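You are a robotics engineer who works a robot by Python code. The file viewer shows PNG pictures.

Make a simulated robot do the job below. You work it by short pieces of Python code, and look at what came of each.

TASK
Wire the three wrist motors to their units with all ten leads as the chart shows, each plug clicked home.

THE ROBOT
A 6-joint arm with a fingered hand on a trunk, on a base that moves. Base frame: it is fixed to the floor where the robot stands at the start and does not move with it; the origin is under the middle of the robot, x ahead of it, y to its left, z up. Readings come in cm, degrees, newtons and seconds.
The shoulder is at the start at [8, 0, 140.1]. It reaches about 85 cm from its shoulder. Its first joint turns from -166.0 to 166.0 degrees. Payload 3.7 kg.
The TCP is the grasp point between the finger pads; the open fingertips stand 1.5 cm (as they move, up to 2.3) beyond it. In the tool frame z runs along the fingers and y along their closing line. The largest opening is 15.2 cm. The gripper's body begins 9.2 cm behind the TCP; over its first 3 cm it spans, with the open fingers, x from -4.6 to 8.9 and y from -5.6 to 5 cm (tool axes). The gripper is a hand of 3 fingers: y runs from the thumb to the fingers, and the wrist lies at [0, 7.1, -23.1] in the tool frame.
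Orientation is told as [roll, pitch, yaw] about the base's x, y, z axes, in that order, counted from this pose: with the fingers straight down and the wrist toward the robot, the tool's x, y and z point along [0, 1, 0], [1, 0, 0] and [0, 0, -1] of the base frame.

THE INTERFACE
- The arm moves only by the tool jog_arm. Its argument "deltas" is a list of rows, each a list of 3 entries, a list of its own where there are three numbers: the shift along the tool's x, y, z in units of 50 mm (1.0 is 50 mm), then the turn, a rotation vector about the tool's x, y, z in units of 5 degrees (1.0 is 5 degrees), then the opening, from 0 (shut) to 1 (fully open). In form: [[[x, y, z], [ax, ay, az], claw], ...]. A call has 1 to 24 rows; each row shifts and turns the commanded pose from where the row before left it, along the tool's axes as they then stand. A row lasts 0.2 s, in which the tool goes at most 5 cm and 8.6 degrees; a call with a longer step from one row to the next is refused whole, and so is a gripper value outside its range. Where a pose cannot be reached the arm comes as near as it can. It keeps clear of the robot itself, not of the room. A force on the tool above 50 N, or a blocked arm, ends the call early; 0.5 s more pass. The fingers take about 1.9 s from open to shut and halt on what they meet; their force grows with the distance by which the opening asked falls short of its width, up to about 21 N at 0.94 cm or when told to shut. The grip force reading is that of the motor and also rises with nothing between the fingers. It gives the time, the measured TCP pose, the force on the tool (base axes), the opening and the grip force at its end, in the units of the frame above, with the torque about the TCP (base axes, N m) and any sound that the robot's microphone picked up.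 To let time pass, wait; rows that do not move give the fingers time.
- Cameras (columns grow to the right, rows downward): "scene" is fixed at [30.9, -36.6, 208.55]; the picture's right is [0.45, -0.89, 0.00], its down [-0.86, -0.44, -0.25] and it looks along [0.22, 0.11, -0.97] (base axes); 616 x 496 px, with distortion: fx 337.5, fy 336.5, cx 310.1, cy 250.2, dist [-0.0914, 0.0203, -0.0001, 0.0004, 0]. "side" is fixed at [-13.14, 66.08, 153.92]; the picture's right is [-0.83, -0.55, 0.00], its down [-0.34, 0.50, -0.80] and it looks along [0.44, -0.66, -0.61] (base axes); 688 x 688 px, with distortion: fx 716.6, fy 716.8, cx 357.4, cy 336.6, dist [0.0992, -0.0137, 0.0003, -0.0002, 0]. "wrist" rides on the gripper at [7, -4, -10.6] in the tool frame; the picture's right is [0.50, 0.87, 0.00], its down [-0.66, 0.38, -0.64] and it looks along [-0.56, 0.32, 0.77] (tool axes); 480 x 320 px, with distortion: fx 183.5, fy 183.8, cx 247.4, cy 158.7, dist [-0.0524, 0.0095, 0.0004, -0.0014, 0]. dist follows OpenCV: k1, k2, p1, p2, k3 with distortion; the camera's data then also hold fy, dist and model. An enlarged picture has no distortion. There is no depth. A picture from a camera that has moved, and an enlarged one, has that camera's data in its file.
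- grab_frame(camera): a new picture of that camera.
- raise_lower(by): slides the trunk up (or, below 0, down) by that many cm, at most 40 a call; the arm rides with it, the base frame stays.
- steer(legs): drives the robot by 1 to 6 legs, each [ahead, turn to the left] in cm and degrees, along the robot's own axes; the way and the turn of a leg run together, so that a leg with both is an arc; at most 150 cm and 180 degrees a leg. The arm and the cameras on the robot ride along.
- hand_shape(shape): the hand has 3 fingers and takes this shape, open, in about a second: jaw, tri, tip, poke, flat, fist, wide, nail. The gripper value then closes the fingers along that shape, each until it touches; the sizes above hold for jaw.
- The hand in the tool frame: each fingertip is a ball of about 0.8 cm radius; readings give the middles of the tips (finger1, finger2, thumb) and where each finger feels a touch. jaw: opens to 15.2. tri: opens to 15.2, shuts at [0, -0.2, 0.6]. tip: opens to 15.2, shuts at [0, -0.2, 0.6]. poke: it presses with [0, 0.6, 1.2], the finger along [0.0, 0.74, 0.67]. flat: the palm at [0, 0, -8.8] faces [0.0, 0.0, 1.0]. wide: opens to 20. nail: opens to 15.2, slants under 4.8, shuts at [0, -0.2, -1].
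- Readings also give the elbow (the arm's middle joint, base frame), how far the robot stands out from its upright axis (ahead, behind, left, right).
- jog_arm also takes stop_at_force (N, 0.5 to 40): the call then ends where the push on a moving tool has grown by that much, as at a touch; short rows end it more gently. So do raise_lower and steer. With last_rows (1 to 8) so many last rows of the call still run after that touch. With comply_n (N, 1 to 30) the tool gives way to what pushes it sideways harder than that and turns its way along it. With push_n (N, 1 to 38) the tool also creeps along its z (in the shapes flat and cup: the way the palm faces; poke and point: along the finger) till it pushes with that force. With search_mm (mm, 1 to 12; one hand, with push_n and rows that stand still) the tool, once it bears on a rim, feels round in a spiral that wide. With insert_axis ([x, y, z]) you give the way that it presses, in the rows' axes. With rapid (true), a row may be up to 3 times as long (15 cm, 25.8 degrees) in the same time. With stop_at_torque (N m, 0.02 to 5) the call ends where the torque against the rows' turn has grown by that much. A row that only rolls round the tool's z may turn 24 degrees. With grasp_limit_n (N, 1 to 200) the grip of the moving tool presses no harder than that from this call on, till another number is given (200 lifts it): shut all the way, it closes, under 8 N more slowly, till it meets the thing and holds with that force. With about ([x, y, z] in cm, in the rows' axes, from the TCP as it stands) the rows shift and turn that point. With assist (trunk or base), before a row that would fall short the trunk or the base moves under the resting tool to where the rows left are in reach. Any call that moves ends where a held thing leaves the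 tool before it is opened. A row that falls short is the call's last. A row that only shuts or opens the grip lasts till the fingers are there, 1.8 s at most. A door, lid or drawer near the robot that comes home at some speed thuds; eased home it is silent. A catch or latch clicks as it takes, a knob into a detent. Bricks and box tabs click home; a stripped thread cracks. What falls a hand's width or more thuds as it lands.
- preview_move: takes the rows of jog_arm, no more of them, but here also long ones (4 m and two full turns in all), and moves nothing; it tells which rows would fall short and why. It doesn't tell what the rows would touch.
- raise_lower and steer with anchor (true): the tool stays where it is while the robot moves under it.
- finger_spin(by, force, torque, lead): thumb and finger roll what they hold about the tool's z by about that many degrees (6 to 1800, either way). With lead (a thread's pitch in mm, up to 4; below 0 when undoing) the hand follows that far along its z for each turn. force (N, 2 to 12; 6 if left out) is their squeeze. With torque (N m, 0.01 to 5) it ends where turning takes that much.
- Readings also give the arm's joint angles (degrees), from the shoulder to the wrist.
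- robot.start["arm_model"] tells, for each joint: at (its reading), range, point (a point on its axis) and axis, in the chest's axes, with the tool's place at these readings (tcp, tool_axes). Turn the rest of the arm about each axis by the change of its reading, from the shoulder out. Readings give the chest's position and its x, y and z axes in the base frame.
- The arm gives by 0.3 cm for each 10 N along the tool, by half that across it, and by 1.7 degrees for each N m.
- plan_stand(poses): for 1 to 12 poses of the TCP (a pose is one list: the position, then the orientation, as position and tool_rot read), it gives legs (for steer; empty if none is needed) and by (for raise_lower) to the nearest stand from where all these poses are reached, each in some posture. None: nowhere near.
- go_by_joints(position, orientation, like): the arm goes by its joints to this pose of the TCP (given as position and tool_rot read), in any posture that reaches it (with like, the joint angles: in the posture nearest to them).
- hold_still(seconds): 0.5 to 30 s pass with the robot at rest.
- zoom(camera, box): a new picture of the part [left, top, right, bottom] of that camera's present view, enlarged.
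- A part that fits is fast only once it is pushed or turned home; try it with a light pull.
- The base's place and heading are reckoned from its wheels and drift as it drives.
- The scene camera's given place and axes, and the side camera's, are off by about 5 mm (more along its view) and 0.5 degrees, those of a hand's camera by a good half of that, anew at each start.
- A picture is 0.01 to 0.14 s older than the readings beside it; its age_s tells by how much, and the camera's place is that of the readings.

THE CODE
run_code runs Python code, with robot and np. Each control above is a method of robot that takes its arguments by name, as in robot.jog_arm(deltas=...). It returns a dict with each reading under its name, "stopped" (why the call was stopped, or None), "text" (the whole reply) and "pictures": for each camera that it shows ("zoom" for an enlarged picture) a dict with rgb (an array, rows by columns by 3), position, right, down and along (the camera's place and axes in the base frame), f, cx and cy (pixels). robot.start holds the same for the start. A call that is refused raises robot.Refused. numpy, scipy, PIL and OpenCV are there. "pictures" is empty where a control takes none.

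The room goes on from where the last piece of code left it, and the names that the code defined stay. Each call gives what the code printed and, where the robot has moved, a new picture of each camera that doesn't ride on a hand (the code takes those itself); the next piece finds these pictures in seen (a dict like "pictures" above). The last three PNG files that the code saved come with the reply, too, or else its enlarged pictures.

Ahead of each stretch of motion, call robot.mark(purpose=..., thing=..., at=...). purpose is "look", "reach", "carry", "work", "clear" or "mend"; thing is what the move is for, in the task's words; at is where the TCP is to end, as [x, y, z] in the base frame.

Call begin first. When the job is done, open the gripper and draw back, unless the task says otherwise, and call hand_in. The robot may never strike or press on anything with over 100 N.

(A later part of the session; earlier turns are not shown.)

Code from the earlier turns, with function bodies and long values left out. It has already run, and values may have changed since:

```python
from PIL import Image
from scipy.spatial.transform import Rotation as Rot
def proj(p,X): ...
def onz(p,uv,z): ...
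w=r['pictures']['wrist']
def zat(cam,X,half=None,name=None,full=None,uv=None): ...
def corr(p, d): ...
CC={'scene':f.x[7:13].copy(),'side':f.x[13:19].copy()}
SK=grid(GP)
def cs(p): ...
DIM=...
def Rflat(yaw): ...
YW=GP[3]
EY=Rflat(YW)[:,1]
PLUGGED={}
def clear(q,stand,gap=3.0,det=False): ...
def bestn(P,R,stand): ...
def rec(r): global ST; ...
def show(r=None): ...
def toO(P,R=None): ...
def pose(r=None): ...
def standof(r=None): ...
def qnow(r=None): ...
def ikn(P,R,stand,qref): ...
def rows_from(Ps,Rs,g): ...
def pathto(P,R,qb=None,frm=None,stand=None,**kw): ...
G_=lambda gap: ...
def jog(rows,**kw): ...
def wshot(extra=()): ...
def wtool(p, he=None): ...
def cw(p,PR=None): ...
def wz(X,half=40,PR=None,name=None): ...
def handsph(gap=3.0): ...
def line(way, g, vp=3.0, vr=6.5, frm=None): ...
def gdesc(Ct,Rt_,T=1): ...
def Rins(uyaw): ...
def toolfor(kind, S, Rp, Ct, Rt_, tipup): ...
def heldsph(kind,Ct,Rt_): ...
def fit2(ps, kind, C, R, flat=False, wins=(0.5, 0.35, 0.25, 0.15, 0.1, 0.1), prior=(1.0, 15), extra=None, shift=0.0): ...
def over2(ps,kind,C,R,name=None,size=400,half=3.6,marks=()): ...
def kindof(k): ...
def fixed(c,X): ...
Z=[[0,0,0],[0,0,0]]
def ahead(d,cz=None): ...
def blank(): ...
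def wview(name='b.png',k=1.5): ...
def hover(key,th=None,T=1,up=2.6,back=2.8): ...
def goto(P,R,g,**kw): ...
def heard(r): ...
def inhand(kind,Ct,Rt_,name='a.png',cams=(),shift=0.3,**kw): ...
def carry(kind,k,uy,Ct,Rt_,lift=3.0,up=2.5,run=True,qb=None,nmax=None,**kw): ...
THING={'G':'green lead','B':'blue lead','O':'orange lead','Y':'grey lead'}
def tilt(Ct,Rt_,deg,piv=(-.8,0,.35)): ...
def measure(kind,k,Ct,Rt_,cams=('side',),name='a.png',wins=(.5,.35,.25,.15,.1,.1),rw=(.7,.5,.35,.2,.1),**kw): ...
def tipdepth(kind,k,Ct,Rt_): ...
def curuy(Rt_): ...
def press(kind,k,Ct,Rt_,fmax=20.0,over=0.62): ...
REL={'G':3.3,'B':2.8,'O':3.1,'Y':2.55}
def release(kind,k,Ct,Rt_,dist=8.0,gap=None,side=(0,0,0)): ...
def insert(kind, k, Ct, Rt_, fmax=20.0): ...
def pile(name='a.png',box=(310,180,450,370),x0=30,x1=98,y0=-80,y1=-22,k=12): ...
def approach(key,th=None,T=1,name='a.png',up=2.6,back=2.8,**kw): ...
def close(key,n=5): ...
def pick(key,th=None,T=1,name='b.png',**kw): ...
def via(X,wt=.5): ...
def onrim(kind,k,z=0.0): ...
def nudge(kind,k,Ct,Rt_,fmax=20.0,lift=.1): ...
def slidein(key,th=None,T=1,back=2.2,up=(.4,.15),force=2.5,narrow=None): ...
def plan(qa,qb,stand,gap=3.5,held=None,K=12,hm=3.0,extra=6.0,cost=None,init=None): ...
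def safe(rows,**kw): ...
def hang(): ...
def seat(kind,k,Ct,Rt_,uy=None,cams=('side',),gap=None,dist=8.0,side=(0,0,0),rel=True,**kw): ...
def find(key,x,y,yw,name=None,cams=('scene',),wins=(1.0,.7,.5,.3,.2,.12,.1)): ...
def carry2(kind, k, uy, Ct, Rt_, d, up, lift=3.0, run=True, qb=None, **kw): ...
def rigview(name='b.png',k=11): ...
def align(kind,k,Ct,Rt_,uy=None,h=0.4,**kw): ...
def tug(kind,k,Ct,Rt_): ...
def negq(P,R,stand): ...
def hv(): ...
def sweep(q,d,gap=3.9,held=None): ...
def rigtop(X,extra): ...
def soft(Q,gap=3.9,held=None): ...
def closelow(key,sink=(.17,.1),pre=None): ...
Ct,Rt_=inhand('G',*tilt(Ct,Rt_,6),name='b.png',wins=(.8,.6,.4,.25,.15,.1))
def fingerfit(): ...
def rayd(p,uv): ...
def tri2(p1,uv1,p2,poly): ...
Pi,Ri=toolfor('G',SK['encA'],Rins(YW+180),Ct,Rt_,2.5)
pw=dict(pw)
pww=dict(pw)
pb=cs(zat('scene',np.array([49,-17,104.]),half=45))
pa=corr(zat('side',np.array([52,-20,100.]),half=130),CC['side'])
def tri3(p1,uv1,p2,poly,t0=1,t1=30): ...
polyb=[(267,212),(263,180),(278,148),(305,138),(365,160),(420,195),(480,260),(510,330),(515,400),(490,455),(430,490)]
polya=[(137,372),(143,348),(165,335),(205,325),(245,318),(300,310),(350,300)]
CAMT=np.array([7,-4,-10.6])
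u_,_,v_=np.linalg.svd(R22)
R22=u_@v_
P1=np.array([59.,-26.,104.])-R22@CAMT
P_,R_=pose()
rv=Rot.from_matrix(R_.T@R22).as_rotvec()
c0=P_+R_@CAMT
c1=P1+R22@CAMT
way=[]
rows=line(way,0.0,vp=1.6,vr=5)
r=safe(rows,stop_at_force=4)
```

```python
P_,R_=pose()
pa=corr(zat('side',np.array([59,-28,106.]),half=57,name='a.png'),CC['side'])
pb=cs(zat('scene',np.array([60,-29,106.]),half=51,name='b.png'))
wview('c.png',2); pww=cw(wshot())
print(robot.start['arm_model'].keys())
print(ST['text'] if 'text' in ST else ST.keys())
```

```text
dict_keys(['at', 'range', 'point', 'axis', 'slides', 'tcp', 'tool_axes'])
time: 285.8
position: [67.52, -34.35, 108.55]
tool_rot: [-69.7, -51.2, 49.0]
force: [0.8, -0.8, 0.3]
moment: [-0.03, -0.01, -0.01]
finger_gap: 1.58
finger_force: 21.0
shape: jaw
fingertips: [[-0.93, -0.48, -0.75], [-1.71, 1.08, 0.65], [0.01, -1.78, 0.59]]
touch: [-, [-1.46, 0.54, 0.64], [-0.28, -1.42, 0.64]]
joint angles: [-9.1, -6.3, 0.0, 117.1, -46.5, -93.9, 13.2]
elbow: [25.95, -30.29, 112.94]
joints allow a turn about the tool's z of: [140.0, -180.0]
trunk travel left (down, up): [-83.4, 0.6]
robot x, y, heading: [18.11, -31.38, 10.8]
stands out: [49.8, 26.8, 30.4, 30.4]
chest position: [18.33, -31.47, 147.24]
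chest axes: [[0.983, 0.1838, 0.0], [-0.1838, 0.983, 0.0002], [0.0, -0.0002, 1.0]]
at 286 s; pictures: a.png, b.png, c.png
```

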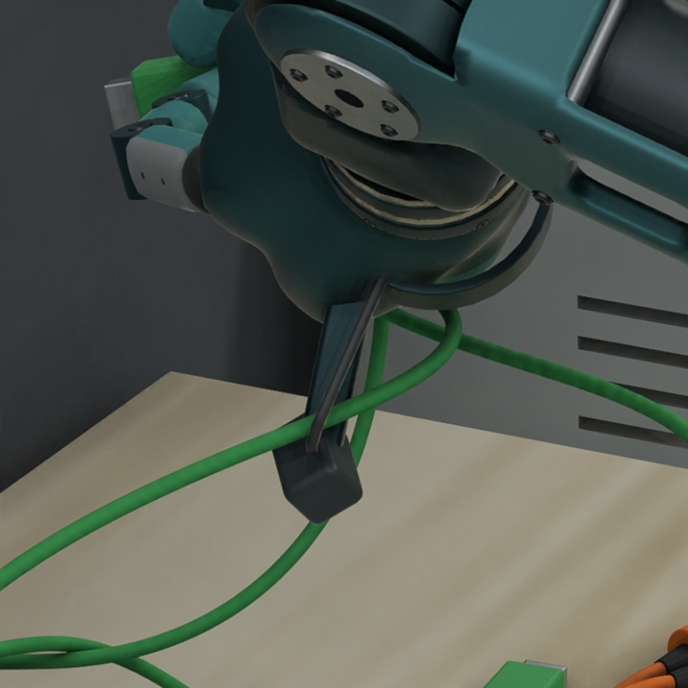

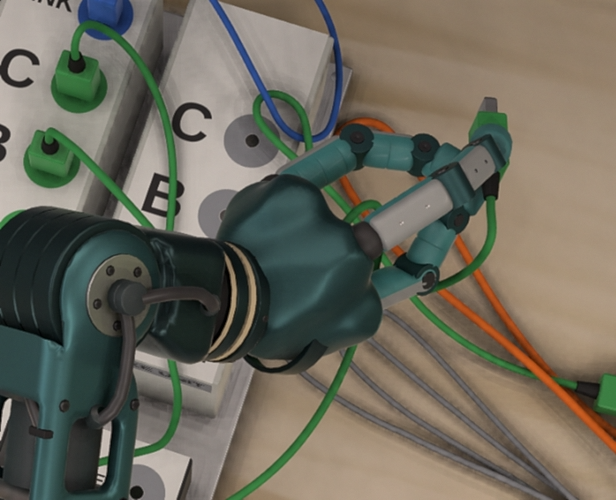

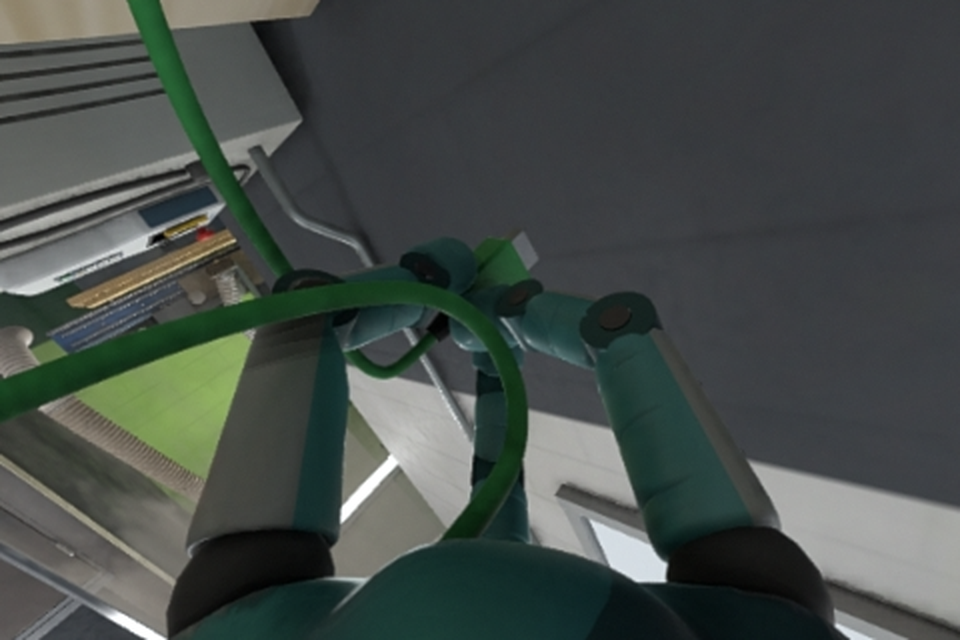

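```python
polyb=[(348,222),(360,208),(376,205),(380,230),(378,262),(366,305),(351,350),(335,392),(305,437),(270,470),(232,498)]
for uv in [(5,400),(100,362),(200,327),(300,302),(390,293),(450,303),(495,345),(516,410),(505,470),(460,532)]:
    X,d=tri3(pww,np.array(uv)/2,pb,polyb); print(uv,X.round(1),(R_.T@(X-P_)).round(1),d)
print()
polya=[(340,300),(390,317),(440,335),(500,357),(560,377),(640,408),(686,430)]
for uv in [(5,400),(100,362),(200,327),(300,302),(390,293)]:
    X,d=tri3(pww,np.array(uv)/2,pa,polya); print(uv,X.round(1),(R_.T@(X-P_)).round(1),d)
print()
polyb=[(52,132),(80,152),(120,195),(150,226),(200,275),(240,310)]
for uv in [(0,578),(100,518),(200,468),(300,428),(400,385),(445,350),(452,315)]:
    X,d=tri3(pa,np.array(uv),pb,polyb,60,160); print(uv,X.round(1),(R_.T@(X-P_)).round(1),d)
for uv in [(300,428),(400,385),(445,350),(452,315)]:
    o,v=rayd(pa,uv); print(uv,[(R_.T@(o+t*v-P_)).round(1).tolist() for t in (121,123,125,127,129)])
blank()
```

```text
(5, 400) [ 58.4 -33.4 104.2] [ 1.1 -7.5 -8.1] 0.7
(100, 362) [ 59.2 -33.3 104.3] [ 1.3 -7.  -7.4] 0.5
(200, 327) [ 60.4 -33.2 104.5] [ 1.5 -6.2 -6.5] 0.8
(300, 302) [ 61.8 -32.9 105. ] [ 1.8 -5.2 -5.5] 0.2
(390, 293) [ 63.2 -32.4 105.7] [ 2.  -3.8 -4.5] 0.5
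(450, 303) [ 64.1 -31.9 106.6] [ 2.2 -2.5 -4.2] 0.4
(495, 345) [ 64.3 -31.4 107.9] [ 1.8 -1.2 -4.6] 0.1
(516, 410) [ 63.5 -30.9 109.1] [ 1.3 -0.4 -5.7] 0.1
(505, 470) [ 63.1 -31.8 110.9] [-0.5  0.5 -6.1] 0.0
(460, 532) [ 61.6 -32.6 111.5] [-1.8 -0.1 -7.2] 0.3

(5, 400) [ 58.4 -33.4 104.1] [ 1.2 -7.5 -8.1] 0.8
(100, 362) [ 59.2 -33.3 104.3] [ 1.4 -7.  -7.4] 0.8
(200, 327) [ 60.4 -33.  104.5] [ 1.7 -6.2 -6.6] 0.8
(300, 302) [ 61.6 -32.5 104.9] [ 2.1 -5.1 -5.8] 0.3
(390, 293) [ 62.3 -31.2 105.3] [ 3.  -3.9 -5.8] 33.5

(0, 578) [ 61.3 -15.8 102.8] [ 16.3   1.1 -12.5] 0.6
(100, 518) [ 60.  -18.5 103.9] [ 13.3   0.  -12.8] 0.3
(200, 468) [ 58.8 -21.5 104.5] [ 10.3  -1.4 -12.7] 0.4
(300, 428) [ 57.6 -24.5 104.9] [  7.5  -3.  -12.6] 0.9
(400, 385) [ 56.4 -27.6 105.3] [  4.5  -4.6 -12.5] 7.1
(445, 350) [ 55.2 -28.2 106.4] [  3.2  -4.5 -13.5] 26.3
(452, 315) [ 55.  -28.3 107.4] [  2.5  -3.9 -13.9] 25.8
(300, 428) [[8.3, -1.4, -16.2], [7.9, -2.2, -14.4], [7.5, -3.0, -12.6], [7.1, -3.9, -10.8], [6.6, -4.7, -9.1]]
(400, 385) [[5.8, -2.3, -17.3], [5.3, -3.2, -15.5], [4.9, -4.0, -13.7], [4.4, -4.9, -12.0], [3.9, -5.7, -10.2]]
(445, 350) [[4.4, -2.5, -17.7], [3.9, -3.4, -16.0], [3.4, -4.2, -14.2], [2.9, -5.1, -12.5], [2.4, -5.9, -10.7]]
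(452, 315) [[3.6, -2.0, -17.7], [3.1, -2.9, -16.0], [2.6, -3.7, -14.2], [2.1, -4.6, -12.5], [1.6, -5.4, -10.7]]
at 286 s; pictures: a.png
```

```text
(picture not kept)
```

```python
P_,R_=pose(); P1=P_+np.array([4.5,-7.5,3.0]); print(bestn(P1,R_,standof()))
robot.mark(purpose='mend',thing='green lead caught on the hand',at=toO(P1).tolist())
r=safe(line([(P1,R_)],0.0,vp=1.5)+[Z+[0.0]]*3,stop_at_force=3); show(); print(r.get('mean force'),r.get('touch'),heard(r))
P_,R_=pose()
pa=corr(zat('side',np.array([60,-30,104.]),half=100,name='a.png'),CC['side'])
pb=cs(zat('scene',np.array([60,-30,106.]),half=70,name='b.png'))
wview('c.png',1.5)
```

```text
(np.float64(27.30997937133658), array([  8.65,   0.02,   0.  , 117.48, -39.27, -87.69,  -3.14]))
t 290.3 P [72.18, -41.87, 111.63] rot [-69.8, -51.1, 49.1] F [0.2, 0.2, 0.2] M [0.03, -0.02, 0.0] gap 1.58 21.3 stop None
[-0.1, 0.59, -0.42] [None, [-1.42, 0.61, 0.75], [-0.25, -1.43, 0.63]] []
at 291 s; pictures: scene, side, a.png, b.png, c.png
```

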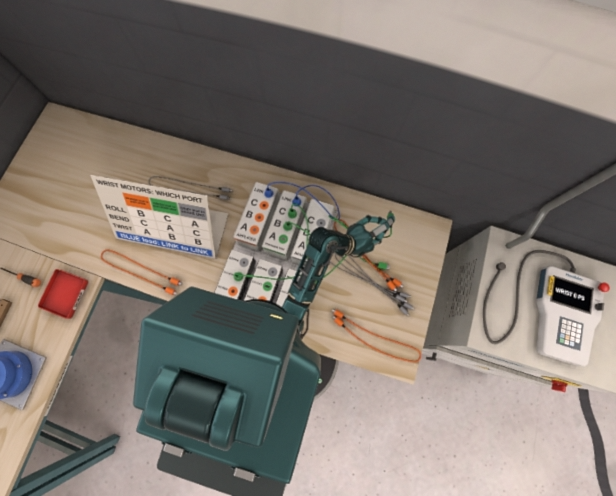

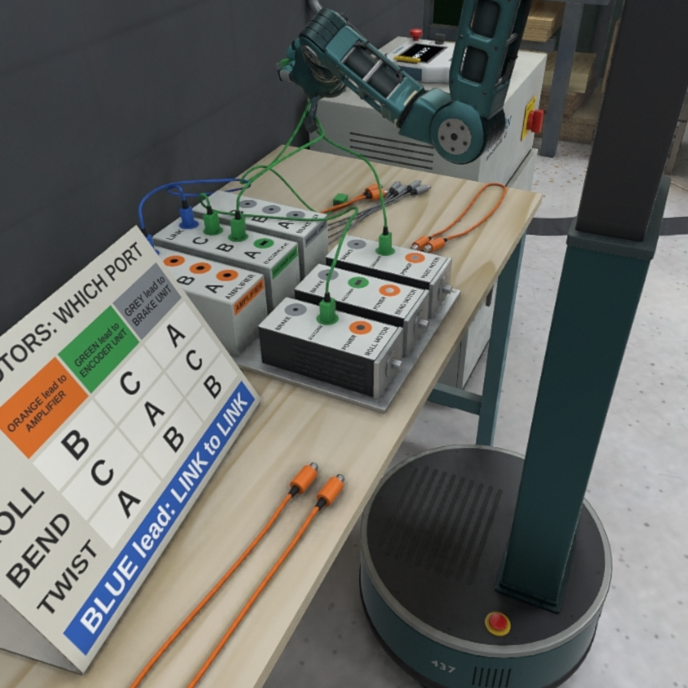

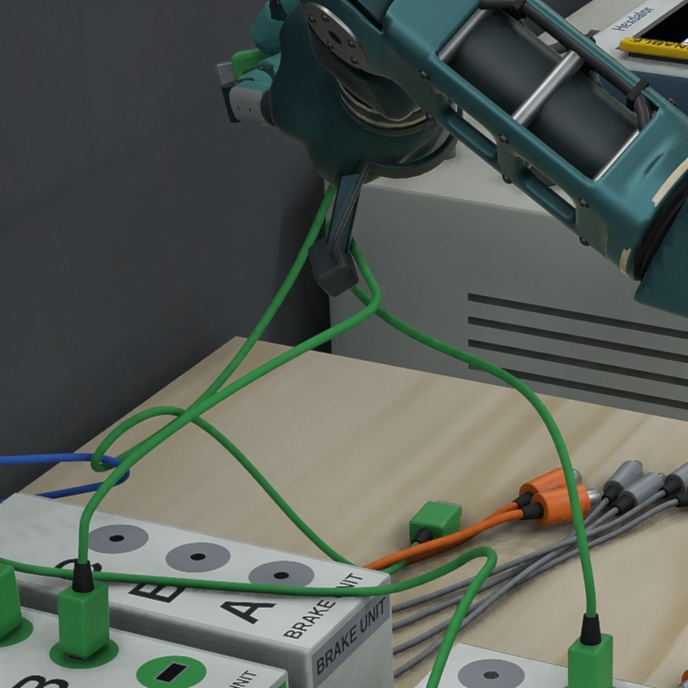

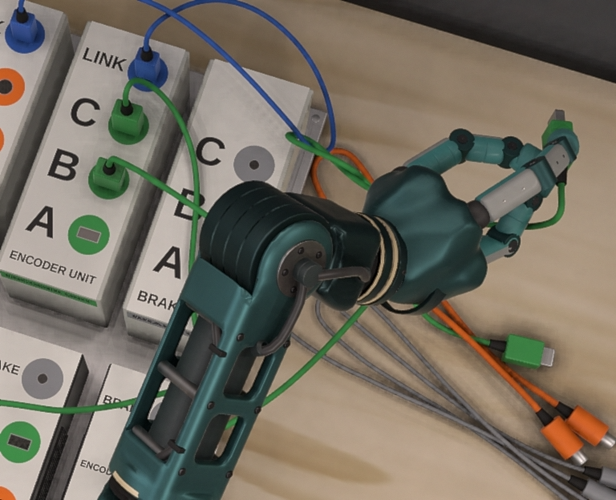

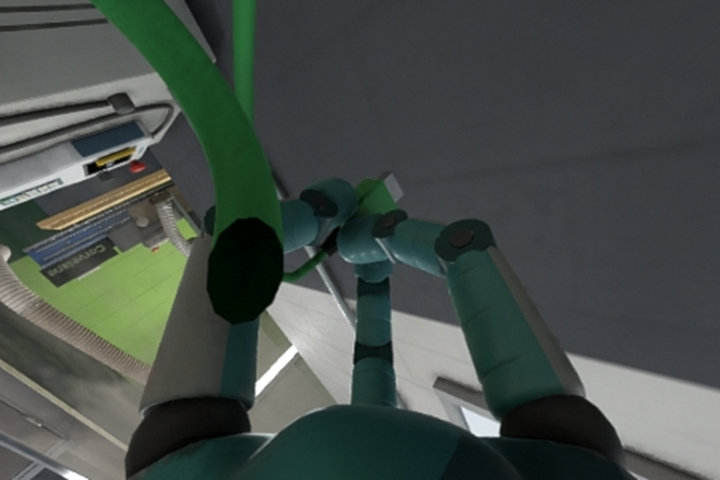

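```python
pa=corr(zat('side',P_+R_@CAMT,half=35,name='a.png'),CC['side'])
wview('c.png',2)
for uv in [(380,330),(440,400),(460,480),(400,440)]:
    o,v=rayd(pa,uv); t0=np.dot(P_+R_@CAMT-o,v); print(uv,[(R_.T@(o+(t0+t)*v-P_)).round(1).tolist() for t in (-2,0,2,4)])
print(P_+R_@CAMT, R_.round(2))
```

```text
(380, 330) [[6.8, -3.8, -12.8], [6.3, -4.6, -11.0], [5.8, -5.3, -9.3], [5.3, -6.1, -7.5]]
(440, 400) [[7.1, -5.2, -13.4], [6.6, -6.0, -11.7], [6.0, -6.8, -9.9], [5.5, -7.6, -8.1]]
(460, 480) [[7.9, -6.3, -13.7], [7.4, -7.2, -12.0], [6.9, -8.0, -10.2], [6.4, -8.8, -8.5]]
(400, 440) [[8.0, -5.2, -13.1], [7.5, -6.0, -11.4], [7.0, -6.8, -9.6], [6.6, -7.6, -7.9]]
[ 63.53 -33.71 107.02] [[ 0.22  0.41  0.89]
 [ 0.78  0.47 -0.41]
 [-0.59  0.78 -0.22]]
at 294 s; pictures: a.png, c.png
```

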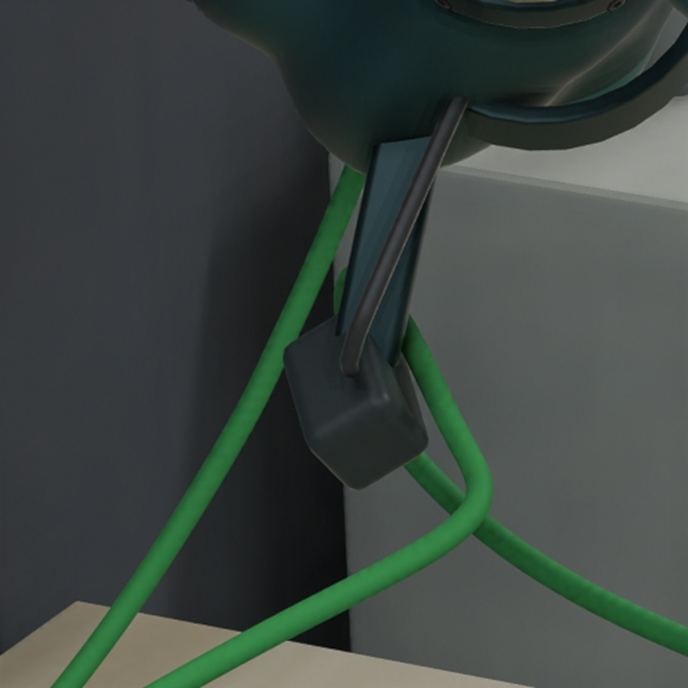

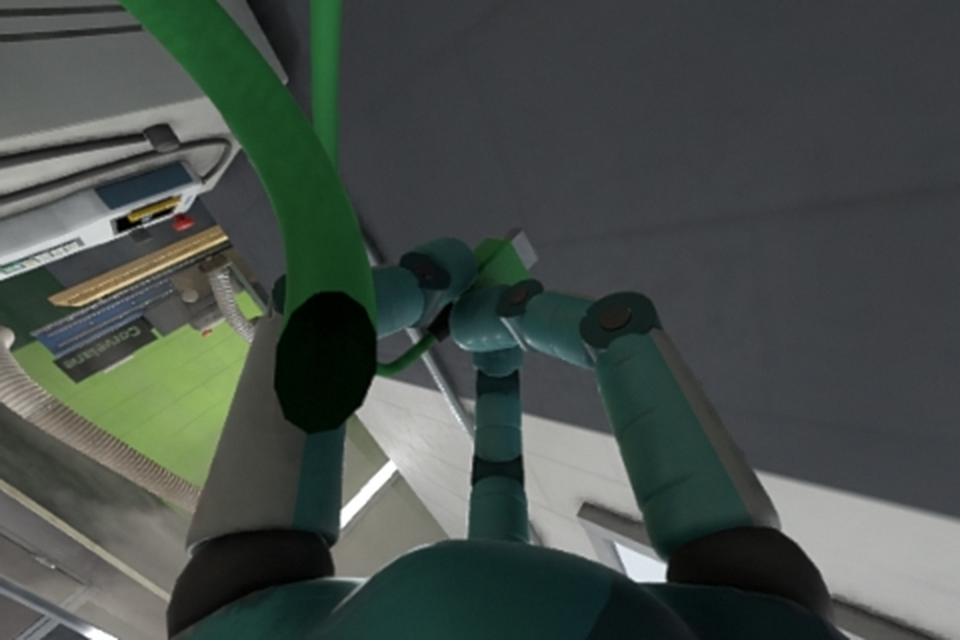

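```python
P_,R_=pose(); P1=P_+np.array([0,3.0,7.5]); print(bestn(P1,R_,standof()))
robot.mark(purpose='mend',thing='green lead caught on the hand',at=toO(P1).tolist())
r=safe(line([(P1,R_)],0.0,vp=1.5),stop_at_force=3); show(); print(r.get('mean force'),r.get('touch'),heard(r))
P_,R_=pose()
pa=corr(zat('side',np.array([60,-28,104.]),half=120,name='a.png'),CC['side'])
pb=cs(zat('scene',np.array([60,-28,104.]),half=85,name='b.png'))
wview('c.png',1.5)
```

```text
(np.float64(11.401013129643886), array([   2.77,    7.  ,    0.  ,  127.53,  -43.63, -103.6 ,  -10.92]))
t 297.8 P [72.14, -38.72, 119.03] rot [-69.7, -51.2, 49.1] F [0.7, 0.4, -0.2] M [0.07, 0.01, -0.01] gap 1.58 21.2 stop None
None [None, [-1.38, 0.58, 0.65], [-0.38, -1.4, 0.61]] []
at 299 s; pictures: scene, side, a.png, b.png, c.png
```

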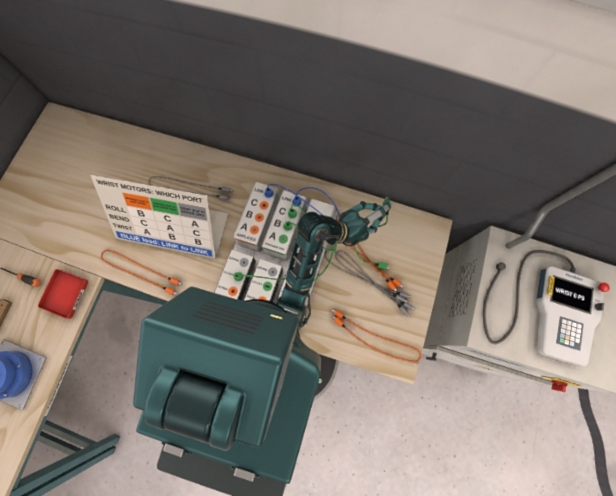

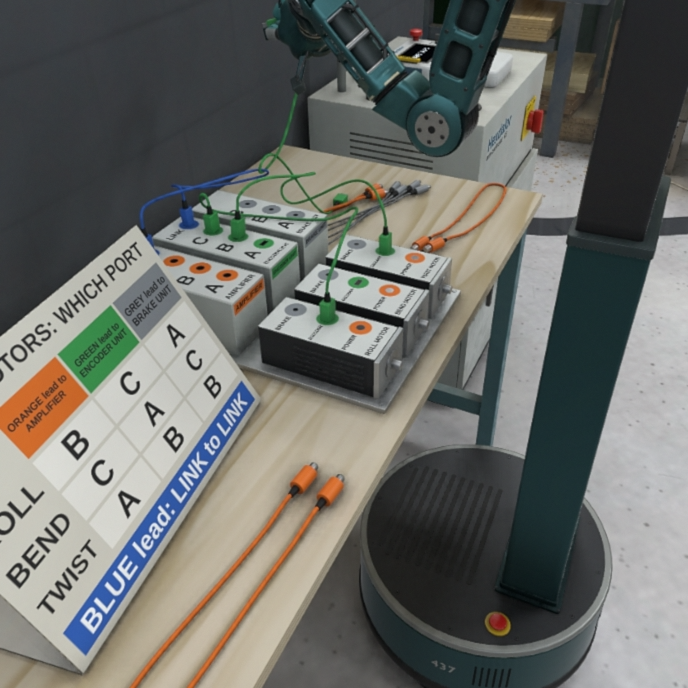

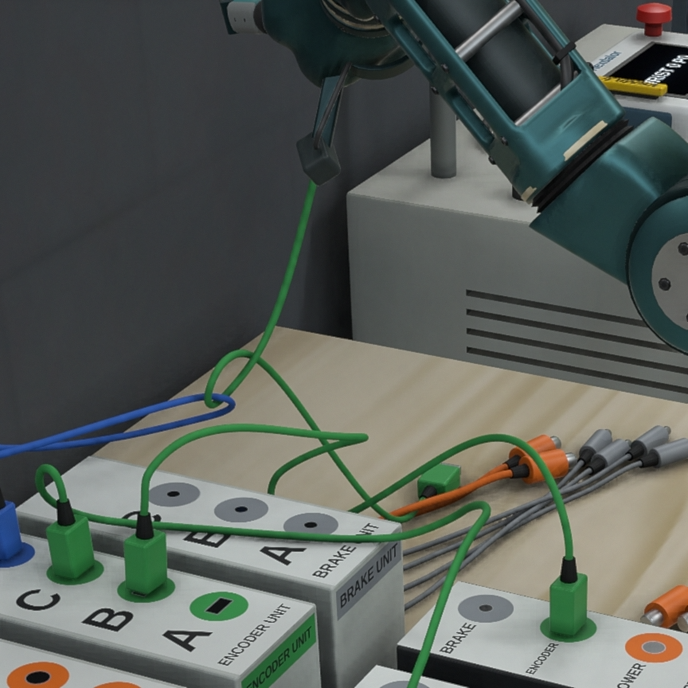

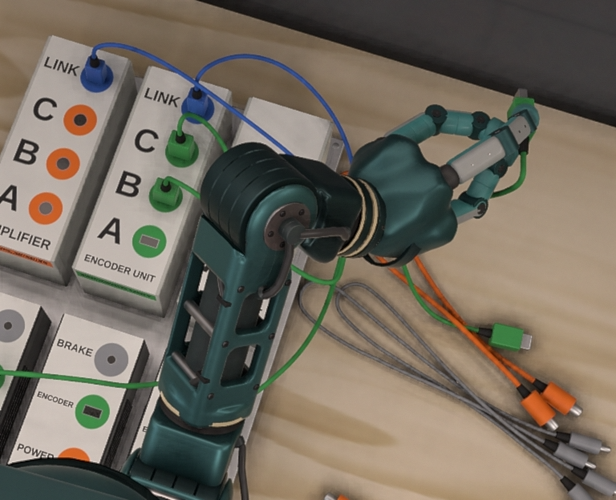

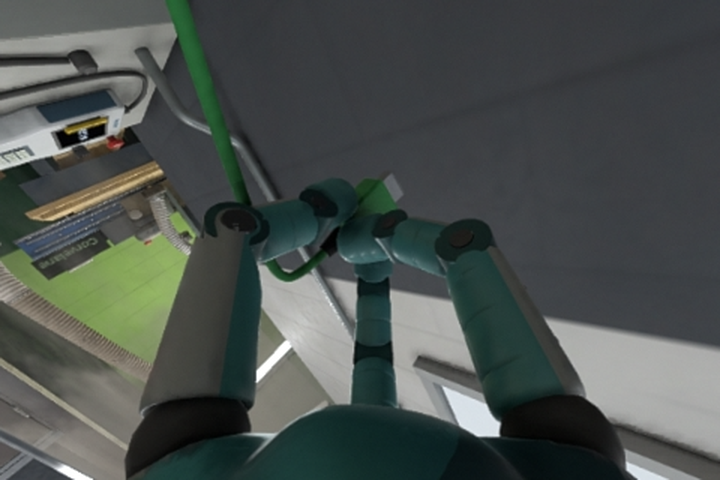

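```python
ARCH=[np.array(a,float) for a in [(44,-29,99,3.5),(50,-32,98,3),(61,-15,101,2.5),(59,-21,101.5,2.5),(57,-27,100.5,2.5),(63,-31,97,3),(77,-8,99,5),(79,-16,97,5),(41,-9,99,3.5),(44,-17,98,3.5),(50,-25,96,3),(71,-13,99,3.5)]]
Rv=Rot.from_rotvec(np.radians(-10)*EY).as_matrix()@Ri; Cv=np.array([58.0,-12.2,107.0]); Pv=Cv-Rv@Ct
Ps,Rs,Q=pathto(Pv,Rv,gap=1.5,held=heldsph('G',Ct,Rt_),extra=10,vp=2.6)
for i in range(0,len(Ps),2): print(i,(Ps[i]+Rs[i]@Ct).round(1),(Ps[i]+Rs[i]@CAMT).round(1),Q[i].round())
print(soft(Q,1.5).round(1))
```

```text
rows 16 len 33 arm clr 14.2 hand clr 7.4 margin 11.4 zmax 119 q [   3.    7.    0.  128.  -44. -104.  -11.] [ -60.  -12.    0.  118.  -83. -101.  -57.]
0 [ 74.2 -39.8 119.1] [ 63.5 -30.6 114.4] [   3.    7.    0.  128.  -44. -104.  -11.]
2 [ 72.6 -36.8 117.9] [ 60.8 -29.2 113. ] [  -4.    3.    0.  129.  -50. -102.  -15.]
4 [ 70.6 -32.9 116.4] [ 57.4 -27.8 111.5] [ -12.   -2.    0.  129.  -57. -101.  -21.]
6 [ 68.5 -29.1 114.9] [ 54.5 -26.8 110.6] [ -20.   -6.    0.  129.  -64. -101.  -27.]
8 [ 66.4 -25.4 113.3] [ 51.9 -25.8 110. ] [ -29.   -9.    0.  128.  -69. -100.  -33.]
10 [ 64.2 -21.8 111.7] [ 49.7 -24.8 109.7] [ -37.  -11.    0.  126.  -74. -101.  -39.]
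12 [ 61.9 -18.2 110. ] [ 48.  -23.6 109.7] [ -46.  -12.    0.  124.  -78. -101.  -46.]
14 [ 59.6 -14.6 108.3] [ 46.7 -22.  109.7] [ -54.  -13.    0.  121.  -81. -101.  -53.]
16 [ 58.  -12.2 107. ] [ 46.  -20.6 109.7] [ -60.  -12.    0.  118.  -83. -101.  -57.]
[7.7 8.  8.4 7.2 6.5 6.1 6.  6.3 6.3 5.5 4.5 4.  4.  3.5 3.2 3.6 3.9]
at 299 s; pictures: none, as the robot has not moved
```

```python
Pi,Ri=toolfor('G',SK['encA'],Rins(YW+180),Ct,Rt_,2.5)
rows=rows_from(Ps,Rs,0.0)[:-1]+line([(Pv-[0,0,1.5],Rv),(Pi,Ri)],0.0,vp=[1.8,1.5],vr=4,frm=(Ps[-2],Rs[-2]))
robot.mark(purpose='carry',thing='green lead',at=toO(Pi).tolist())
r=safe(rows); show(); print(r.get('touch'),heard(r))
Ct,Rt_=measure('G','encA',Ct,Rt_,name='c.png')
pa=corr(zat('side',np.array([55,-20,100.]),half=110,name='a.png'),CC['side'])
pb=cs(zat('scene',np.array([56,-22,100.]),half=85,name='b.png'))
```

```text
t 303.8 P [55.26, -13.41, 98.94] rot [-41.9, 20.6, 117.8] F [-0.2, 0.7, -0.5] M [-0.01, 0.01, -0.01] gap 1.58 20.6 stop None
[None, [-1.43, 0.55, 0.71], [-0.29, -1.39, 0.64]] []
rings {'encA': 72, 'encB': 44, 'roll_brake': 46, 'brkC': 41, 'encC': 27, 'encL': 28} res 0.005 seen-read [ 0.05 -0.03 -0.06] rot [ 0.07 -0.12 -0.25]
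(0.015, 142, 164, [94, 70], [[0.0, 0.0]])
tip-socket (rig) [-0.33  0.02  2.53] lean -3.6 0.8 u yaw -3.7
theta 40.4 side 0.1 roll 1.0 tips(a,s,u) [[-1.88, 0.06, 1.59], [-0.89, -1.7, 0.62], [-0.89, 1.64, 0.65]]
at 304 s; pictures: scene, side, c.png, a.png, b.png
```

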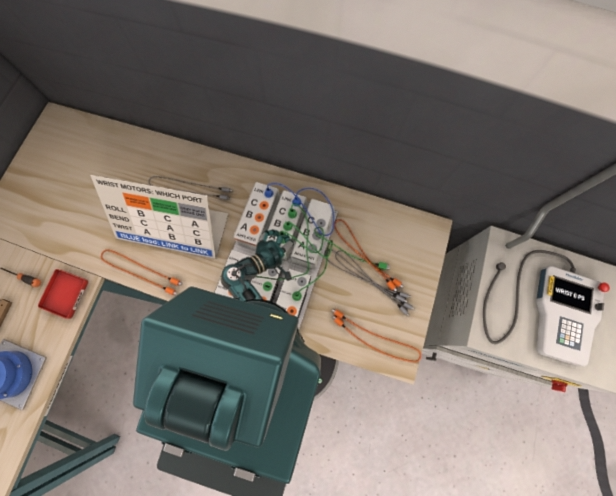

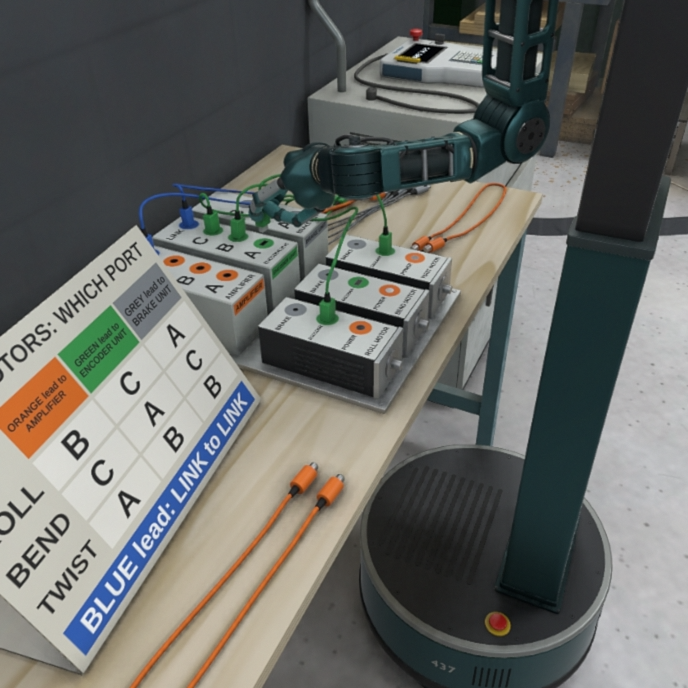

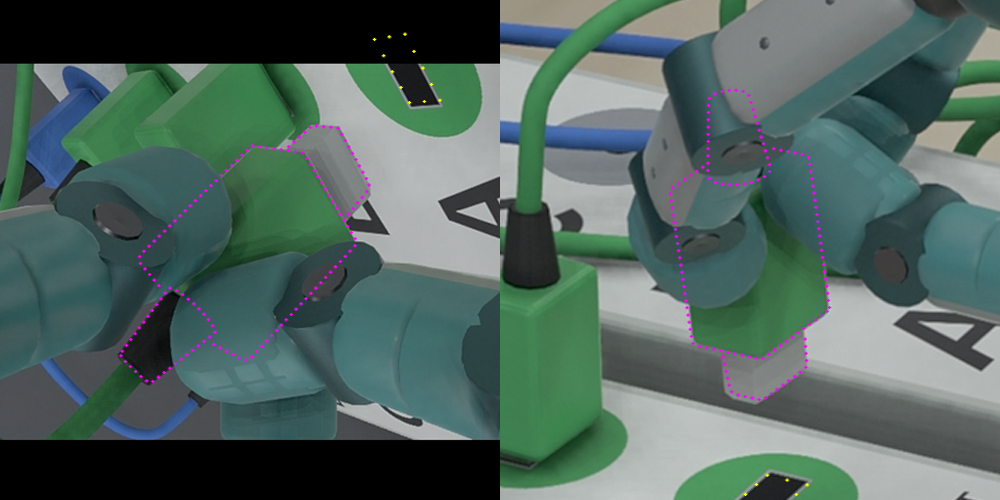

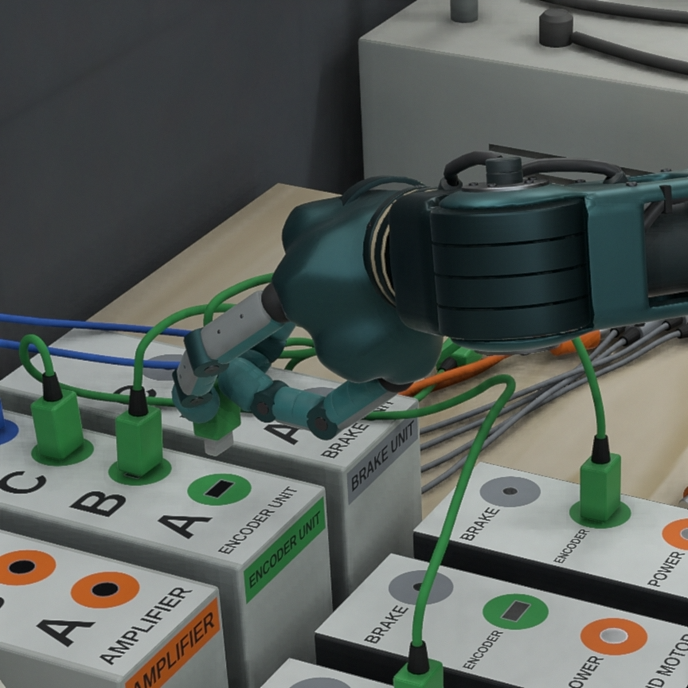

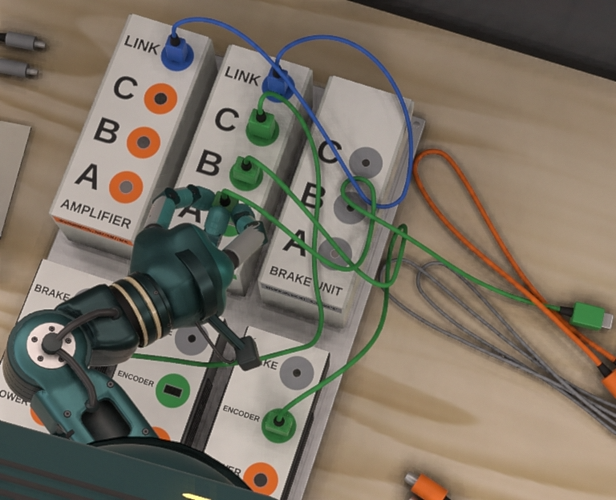

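```python
ims=[]
for k in ['encB','encC','twist_enc','roll_enc']:
    p=zat('side',SK[k]+[0,0,1.5],half=24); ims.append(np.array(Image.fromarray(p['rgb']).resize((480,480),Image.LANCZOS)))
Image.fromarray(np.vstack([np.hstack(ims[:2]),np.hstack(ims[2:])])).save('a.png')
pw=cw(wshot()); uv=proj(pw,SK['encB']+[0,0,1.]); print(uv)
zat('wrist',None,half=50,full=w,uv=uv,name='b.png')
```

```text
[239.81 110.92]
at 304 s; pictures: a.png, b.png
```

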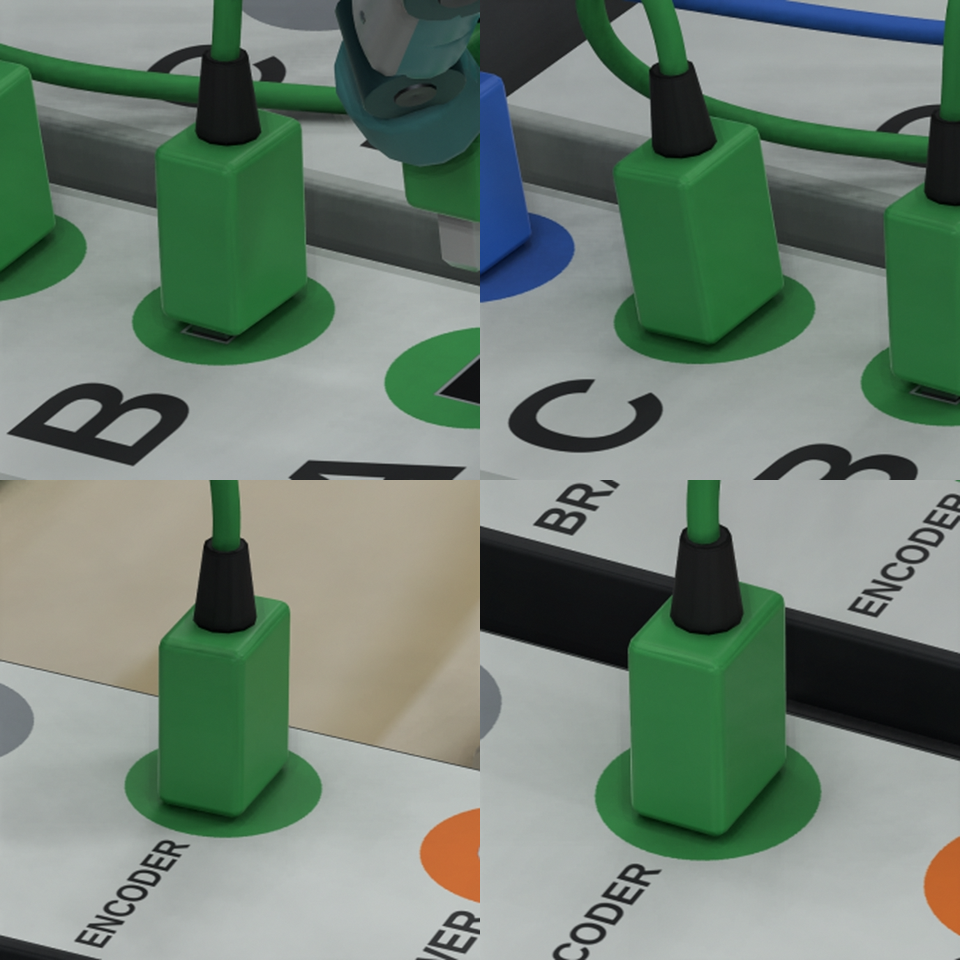

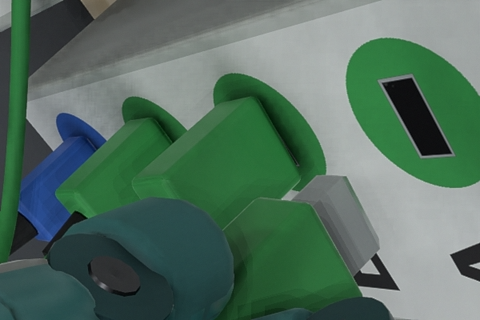

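```python
def seated(k,kind=None,cams=('side','scene'),name=None,uy=180):
    kind=kind or kindof(k); D=DIM[kind]; C=SK[k]+[0,0,D['L']/2+.1]; R=Rins(YW+uy)
    ps=[fixed(c,C) for c in cams if c!='wrist']+([cw(wz(C,half=50))] if 'wrist' in cams else [])
    C,R,q=fit2(ps,kind,C,R,wins=(.4,.3,.2,.15,.1,.1))
    if name: over2(ps,kind,C,R,name,size=400,half=4)
    foot=Rflat(YW).T@(C+R[:,0]*D['L']/2-SK[k]); tip=Rflat(YW).T@(C+R[:,0]*(D['L']/2+D['Lt'])-SK[k]); ax=Rflat(YW).T@(-R[:,0])
    print(k,'foot',foot.round(2),'tip',tip.round(2),'lean',np.degrees(ax[:2]).round(1),q); return C,R
for k in ['encC','twist_enc','roll_enc','encL','ampL']: seated(k)
seated('encB',name='a.png'); seated('encB',cams=('side','scene','wrist'),name='b.png');
```

```text
encC foot [0.03 0.   0.13] tip [-0.   -0.01 -0.94] lean [1.5 0.5] (0.024, 194, 255, [145, 110], [[0.0, 0.0]])
twist_enc foot [ 0.03 -0.06  0.11] tip [-0.01 -0.02 -0.97] lean [ 1.8 -2. ] (0.022, 181, 224, [138, 86], [[0.0, 0.0]])
roll_enc foot [-0.32  0.49  0.5 ] tip [-0.34  0.54 -0.58] lean [ 1.1 -2.8] (0.019, 133, 151, [135, 16], [[0.0, 0.0]])
encL foot [-0.08 -0.01  0.15] tip [-0.16  0.   -0.94] lean [ 4.2 -0.7] (0.021, 174, 230, [132, 98], [[0.0, 0.0]])
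ampL foot [0.04 0.   0.19] tip [-0.01  0.06 -0.91] lean [ 2.6 -3. ] (0.016, 136, 162, [60, 102], [[0.0, 0.0]])
encB foot [-0.01 -0.09  0.23] tip [ 0.02 -0.02 -0.85] lean [-1.8 -3.8] (0.019, 195, 247, [146, 101], [[0.0, 0.0]])
encB foot [-0.03 -0.05  0.24] tip [ 0.    0.02 -0.84] lean [-1.9 -3.8] (0.02, 265, 325, [145, 104, 76], [[0.0, 0.0], [0.0, 0.0]])
at 304 s; pictures: a.png, b.png
```

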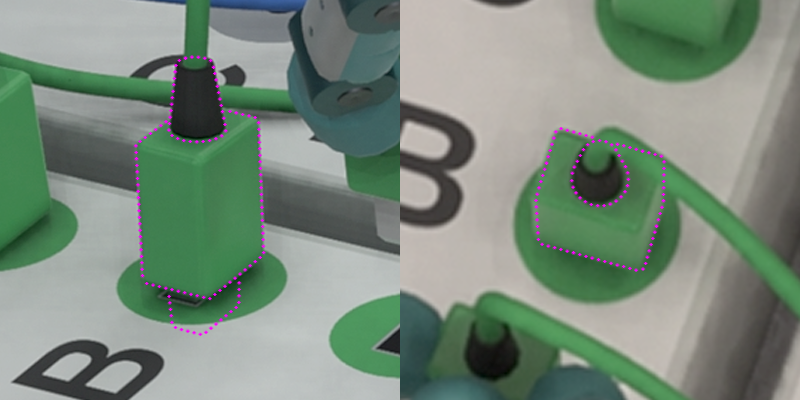

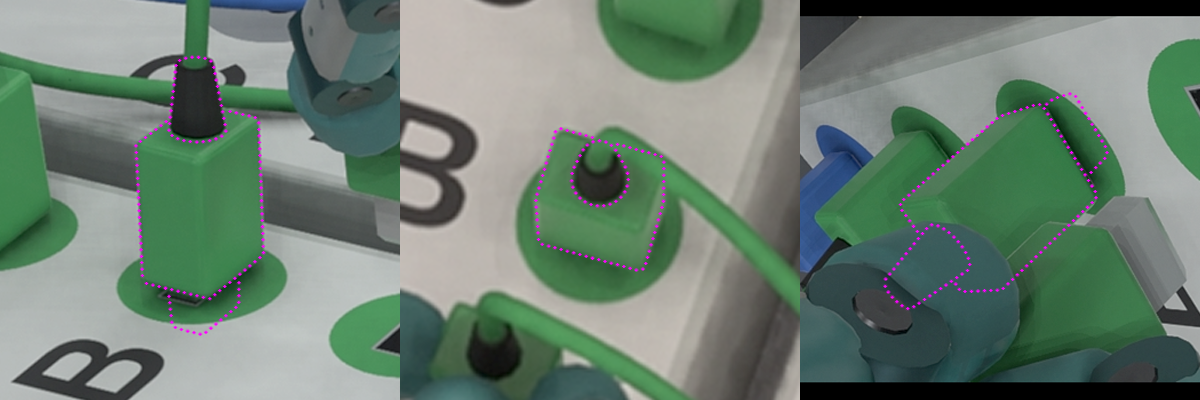

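```python
print(ST['fingertips'])
P_,R_=pose()
for d in (-.45,-1.0):
    P,R=toolfor('G',SK['encA'],Rins(YW+180),Ct,Rt_,d); H=handsph(1.0)[:6]
    print(d,(Rflat(YW).T@((P+H[:,:3]@R.T)-SK['encA']).T).T.round(2))
pa=corr(zat('side',SK['encA']+[-3,0,3],half=40,name='a.png'),CC['side'])
```

```text
[[-0.93, -0.48, -0.75], [-1.71, 1.08, 0.65], [0.01, -1.78, 0.59]]
-0.45 [[ -2.35  -0.13   1.17]
 [ -4.97  -0.19   1.02]
 [ -6.66  -0.22   1.59]
 [ -8.34  -0.26   2.16]
 [ -9.74  -0.28   4.14]
 [-11.33  -0.31   6.29]]
-1.0 [[ -2.35  -0.13   0.62]
 [ -4.97  -0.19   0.47]
 [ -6.66  -0.22   1.04]
 [ -8.34  -0.26   1.61]
 [ -9.74  -0.28   3.59]
 [-11.33  -0.31   5.74]]
at 304 s; pictures: a.png
```

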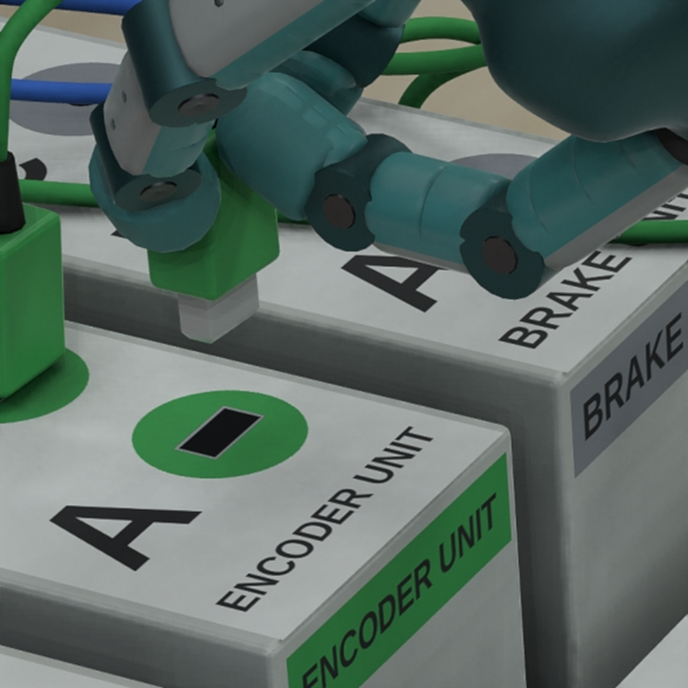

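```python
e=tipdepth('G','encA',Ct,Rt_); print(e)
def onrigy(p,uv,k,y):
    o,v=rayd(p,uv); t=(y-(o-SK[k])@EY)/(v@EY); return Rflat(YW).T@(o+t*v-SK[k])
pts={n:onrigy(pa,uv,'encA',y) for n,uv,y in [('j3',(337,207),.75),('j3low',(345,251),.7),('j2',(493,255),.8),('j2low',(505,298),.75),('tiplow',(280,210),.3)]}
print({n:v.round(2) for n,v in pts.items()},'edge',onrigy(pa,(400,530),'encA',1.0), Rflat(YW).T@(onz(pa,(400,530),SK['encA'][2])-SK['encA']) if True else 0)
P_,R_=pose()
for extra in (0,3.6,7):
    C2,R2=tilt(Ct,Rt_,extra); print(extra,gdesc(C2,R2)); P,R=toolfor('G',SK['encA'],Rins(YW+180),C2,R2,-1.0)
    print({n:(Rflat(YW).T@(P+R@(R_.T@(SK['encA']+Rflat(YW)@v-P_))-SK['encA'])).round(2) for n,v in pts.items()})
blank()
```

```text
[-0.33  0.02  2.53]
{'j3': array([-3.56,  0.75,  6.07]), 'j3low': array([-3.63,  0.7 ,  5.14]), 'j2': array([-6.88,  0.8 ,  5.84]), 'j2low': array([-7.05,  0.75,  4.96]), 'tiplow': array([-2.02,  0.3 ,  5.44])} edge [-4.57  1.   -0.49] [-5.   1.7  0. ]
0 theta 40.6 side 0.1 roll 1.2 tips(a,s,u) [[-1.88, 0.06, 1.59], [-0.89, -1.7, 0.63], [-0.89, 1.64, 0.64]]
{'j3': array([-3.48,  0.55,  2.32]), 'j3low': array([-3.49,  0.49,  1.39]), 'j2': array([-6.78,  0.38,  1.89]), 'j2low': array([-6.89,  0.32,  1.  ]), 'tiplow': array([-1.88,  0.2 ,  1.8 ])}
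3.6 theta 44.2 side 0.1 roll 1.2 tips(a,s,u) [[-1.96, 0.06, 1.52], [-0.9, -1.7, 0.62], [-0.91, 1.64, 0.63]]
{'j3': array([-3.49,  0.55,  2.52]), 'j3low': array([-3.55,  0.49,  1.59]), 'j2': array([-6.8 ,  0.38,  2.29]), 'j2low': array([-6.97,  0.32,  1.41]), 'tiplow': array([-1.91,  0.2 ,  1.9 ])}
7 theta 47.6 side -0.0 roll 1.2 tips(a,s,u) [[-2.02, 0.06, 1.45], [-0.92, -1.7, 0.62], [-0.92, 1.64, 0.63]]
{'j3': array([-3.48,  0.55,  2.7 ]), 'j3low': array([-3.59,  0.49,  1.78]), 'j2': array([-6.8 ,  0.38,  2.67]), 'j2low': array([-7.02,  0.32,  1.81]), 'tiplow': array([-1.94,  0.2 ,  1.99])}
at 304 s; pictures: a.png
```

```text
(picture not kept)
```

```python
def release(kind,k,Ct,Rt_,dist=8.0,gap=None,side=(0,0,0),to=23):
    P_,R_=pose(); Rw=R_@Rt_; Cw=P_+R_@Ct; phi=np.degrees(np.arccos(-R_[2,2])); dp=max(0,phi-to)
    pv=Cw-Rw[:,0]*.85+Rw[:,2]*.4; ax=np.cross(R_[:,2],[0,0,-1.]); ax/=np.linalg.norm(ax)
    def pz(a): Rr=Rot.from_rotvec(ax*np.radians(a)).as_matrix(); return pv+Rr@(P_-pv),Rr@R_
    P1,R1=pz(dp); P2=P1-R1[:,2]*dist+[0,0,1]+np.array(side)
    robot.mark(purpose='clear',thing=THING[kind],at=toO(P2).tolist())
    if dp>2:
        n=int(np.ceil(dp/5)); A=np.linspace(0,dp,n+1)[1:]; gs=[G_(min(REL[kind]-.7,max(.5,.5+(45-(phi-a))*.3))) for a in A]
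        rows=line([pz(a) for a in A],gs,vr=5.1)
    else: rows=[]; P1,R1=P_,R_
    rows+=[Z+[G_(REL[kind])]]
    rows+=line([(P1+[0,0,1.0]-R1[:,2]*.6,R1),(P2,R1)],[G_(REL[kind]),G_(gap or 3.7)],vp=[.8,2.0],frm=(P1,R1))
    r=jog(rows); PLUGGED[k]=kind; show(); print(heard(r))
ok,Ct,Rt_=seat('G','encA',Ct,Rt_,uy=180,rel=False)
pa=corr(zat('side',SK['encA']+[-3,0,3],half=50,name='b.png'),CC['side'])
```

```text
rings {'encA': 59, 'encB': 34, 'roll_brake': 56, 'brkC': 25, 'encC': 28, 'ampB': 30, 'encL': 29} res 0.004 seen-read [-0.09 -0.01  0.1 ] rot [ 0.08 -0.1  -0.29]
(0.013, 126, 150, [84, 66], [[0.0, 0.0]])
tip-socket (rig) [0.15 0.05 0.41] lean 1.0 0.4 u yaw -0.9
theta 41.5 side 0.7 roll 1.8 tips(a,s,u) [[-1.89, 0.05, 1.53], [-0.86, -1.71, 0.61], [-0.89, 1.63, 0.58]]
STOPPED: stopped in row 8: the force on the tool changed by as much as was asked; the commanded pose now lies on the row's line, as far along as the tool got
entered [-0.02  0.04 -0.36] F [-0.2, 0.0, 1.5] []
pressed [ 0.06  0.12 -1.08] F [0.8, 0.2, 13.2] ['heard: snap']
tug F [1.14, 0.2, -7.51] tip [ 0.07 -0.01 -0.82] []
OK
at 311 s; pictures: scene, side, a.png, b.png
```

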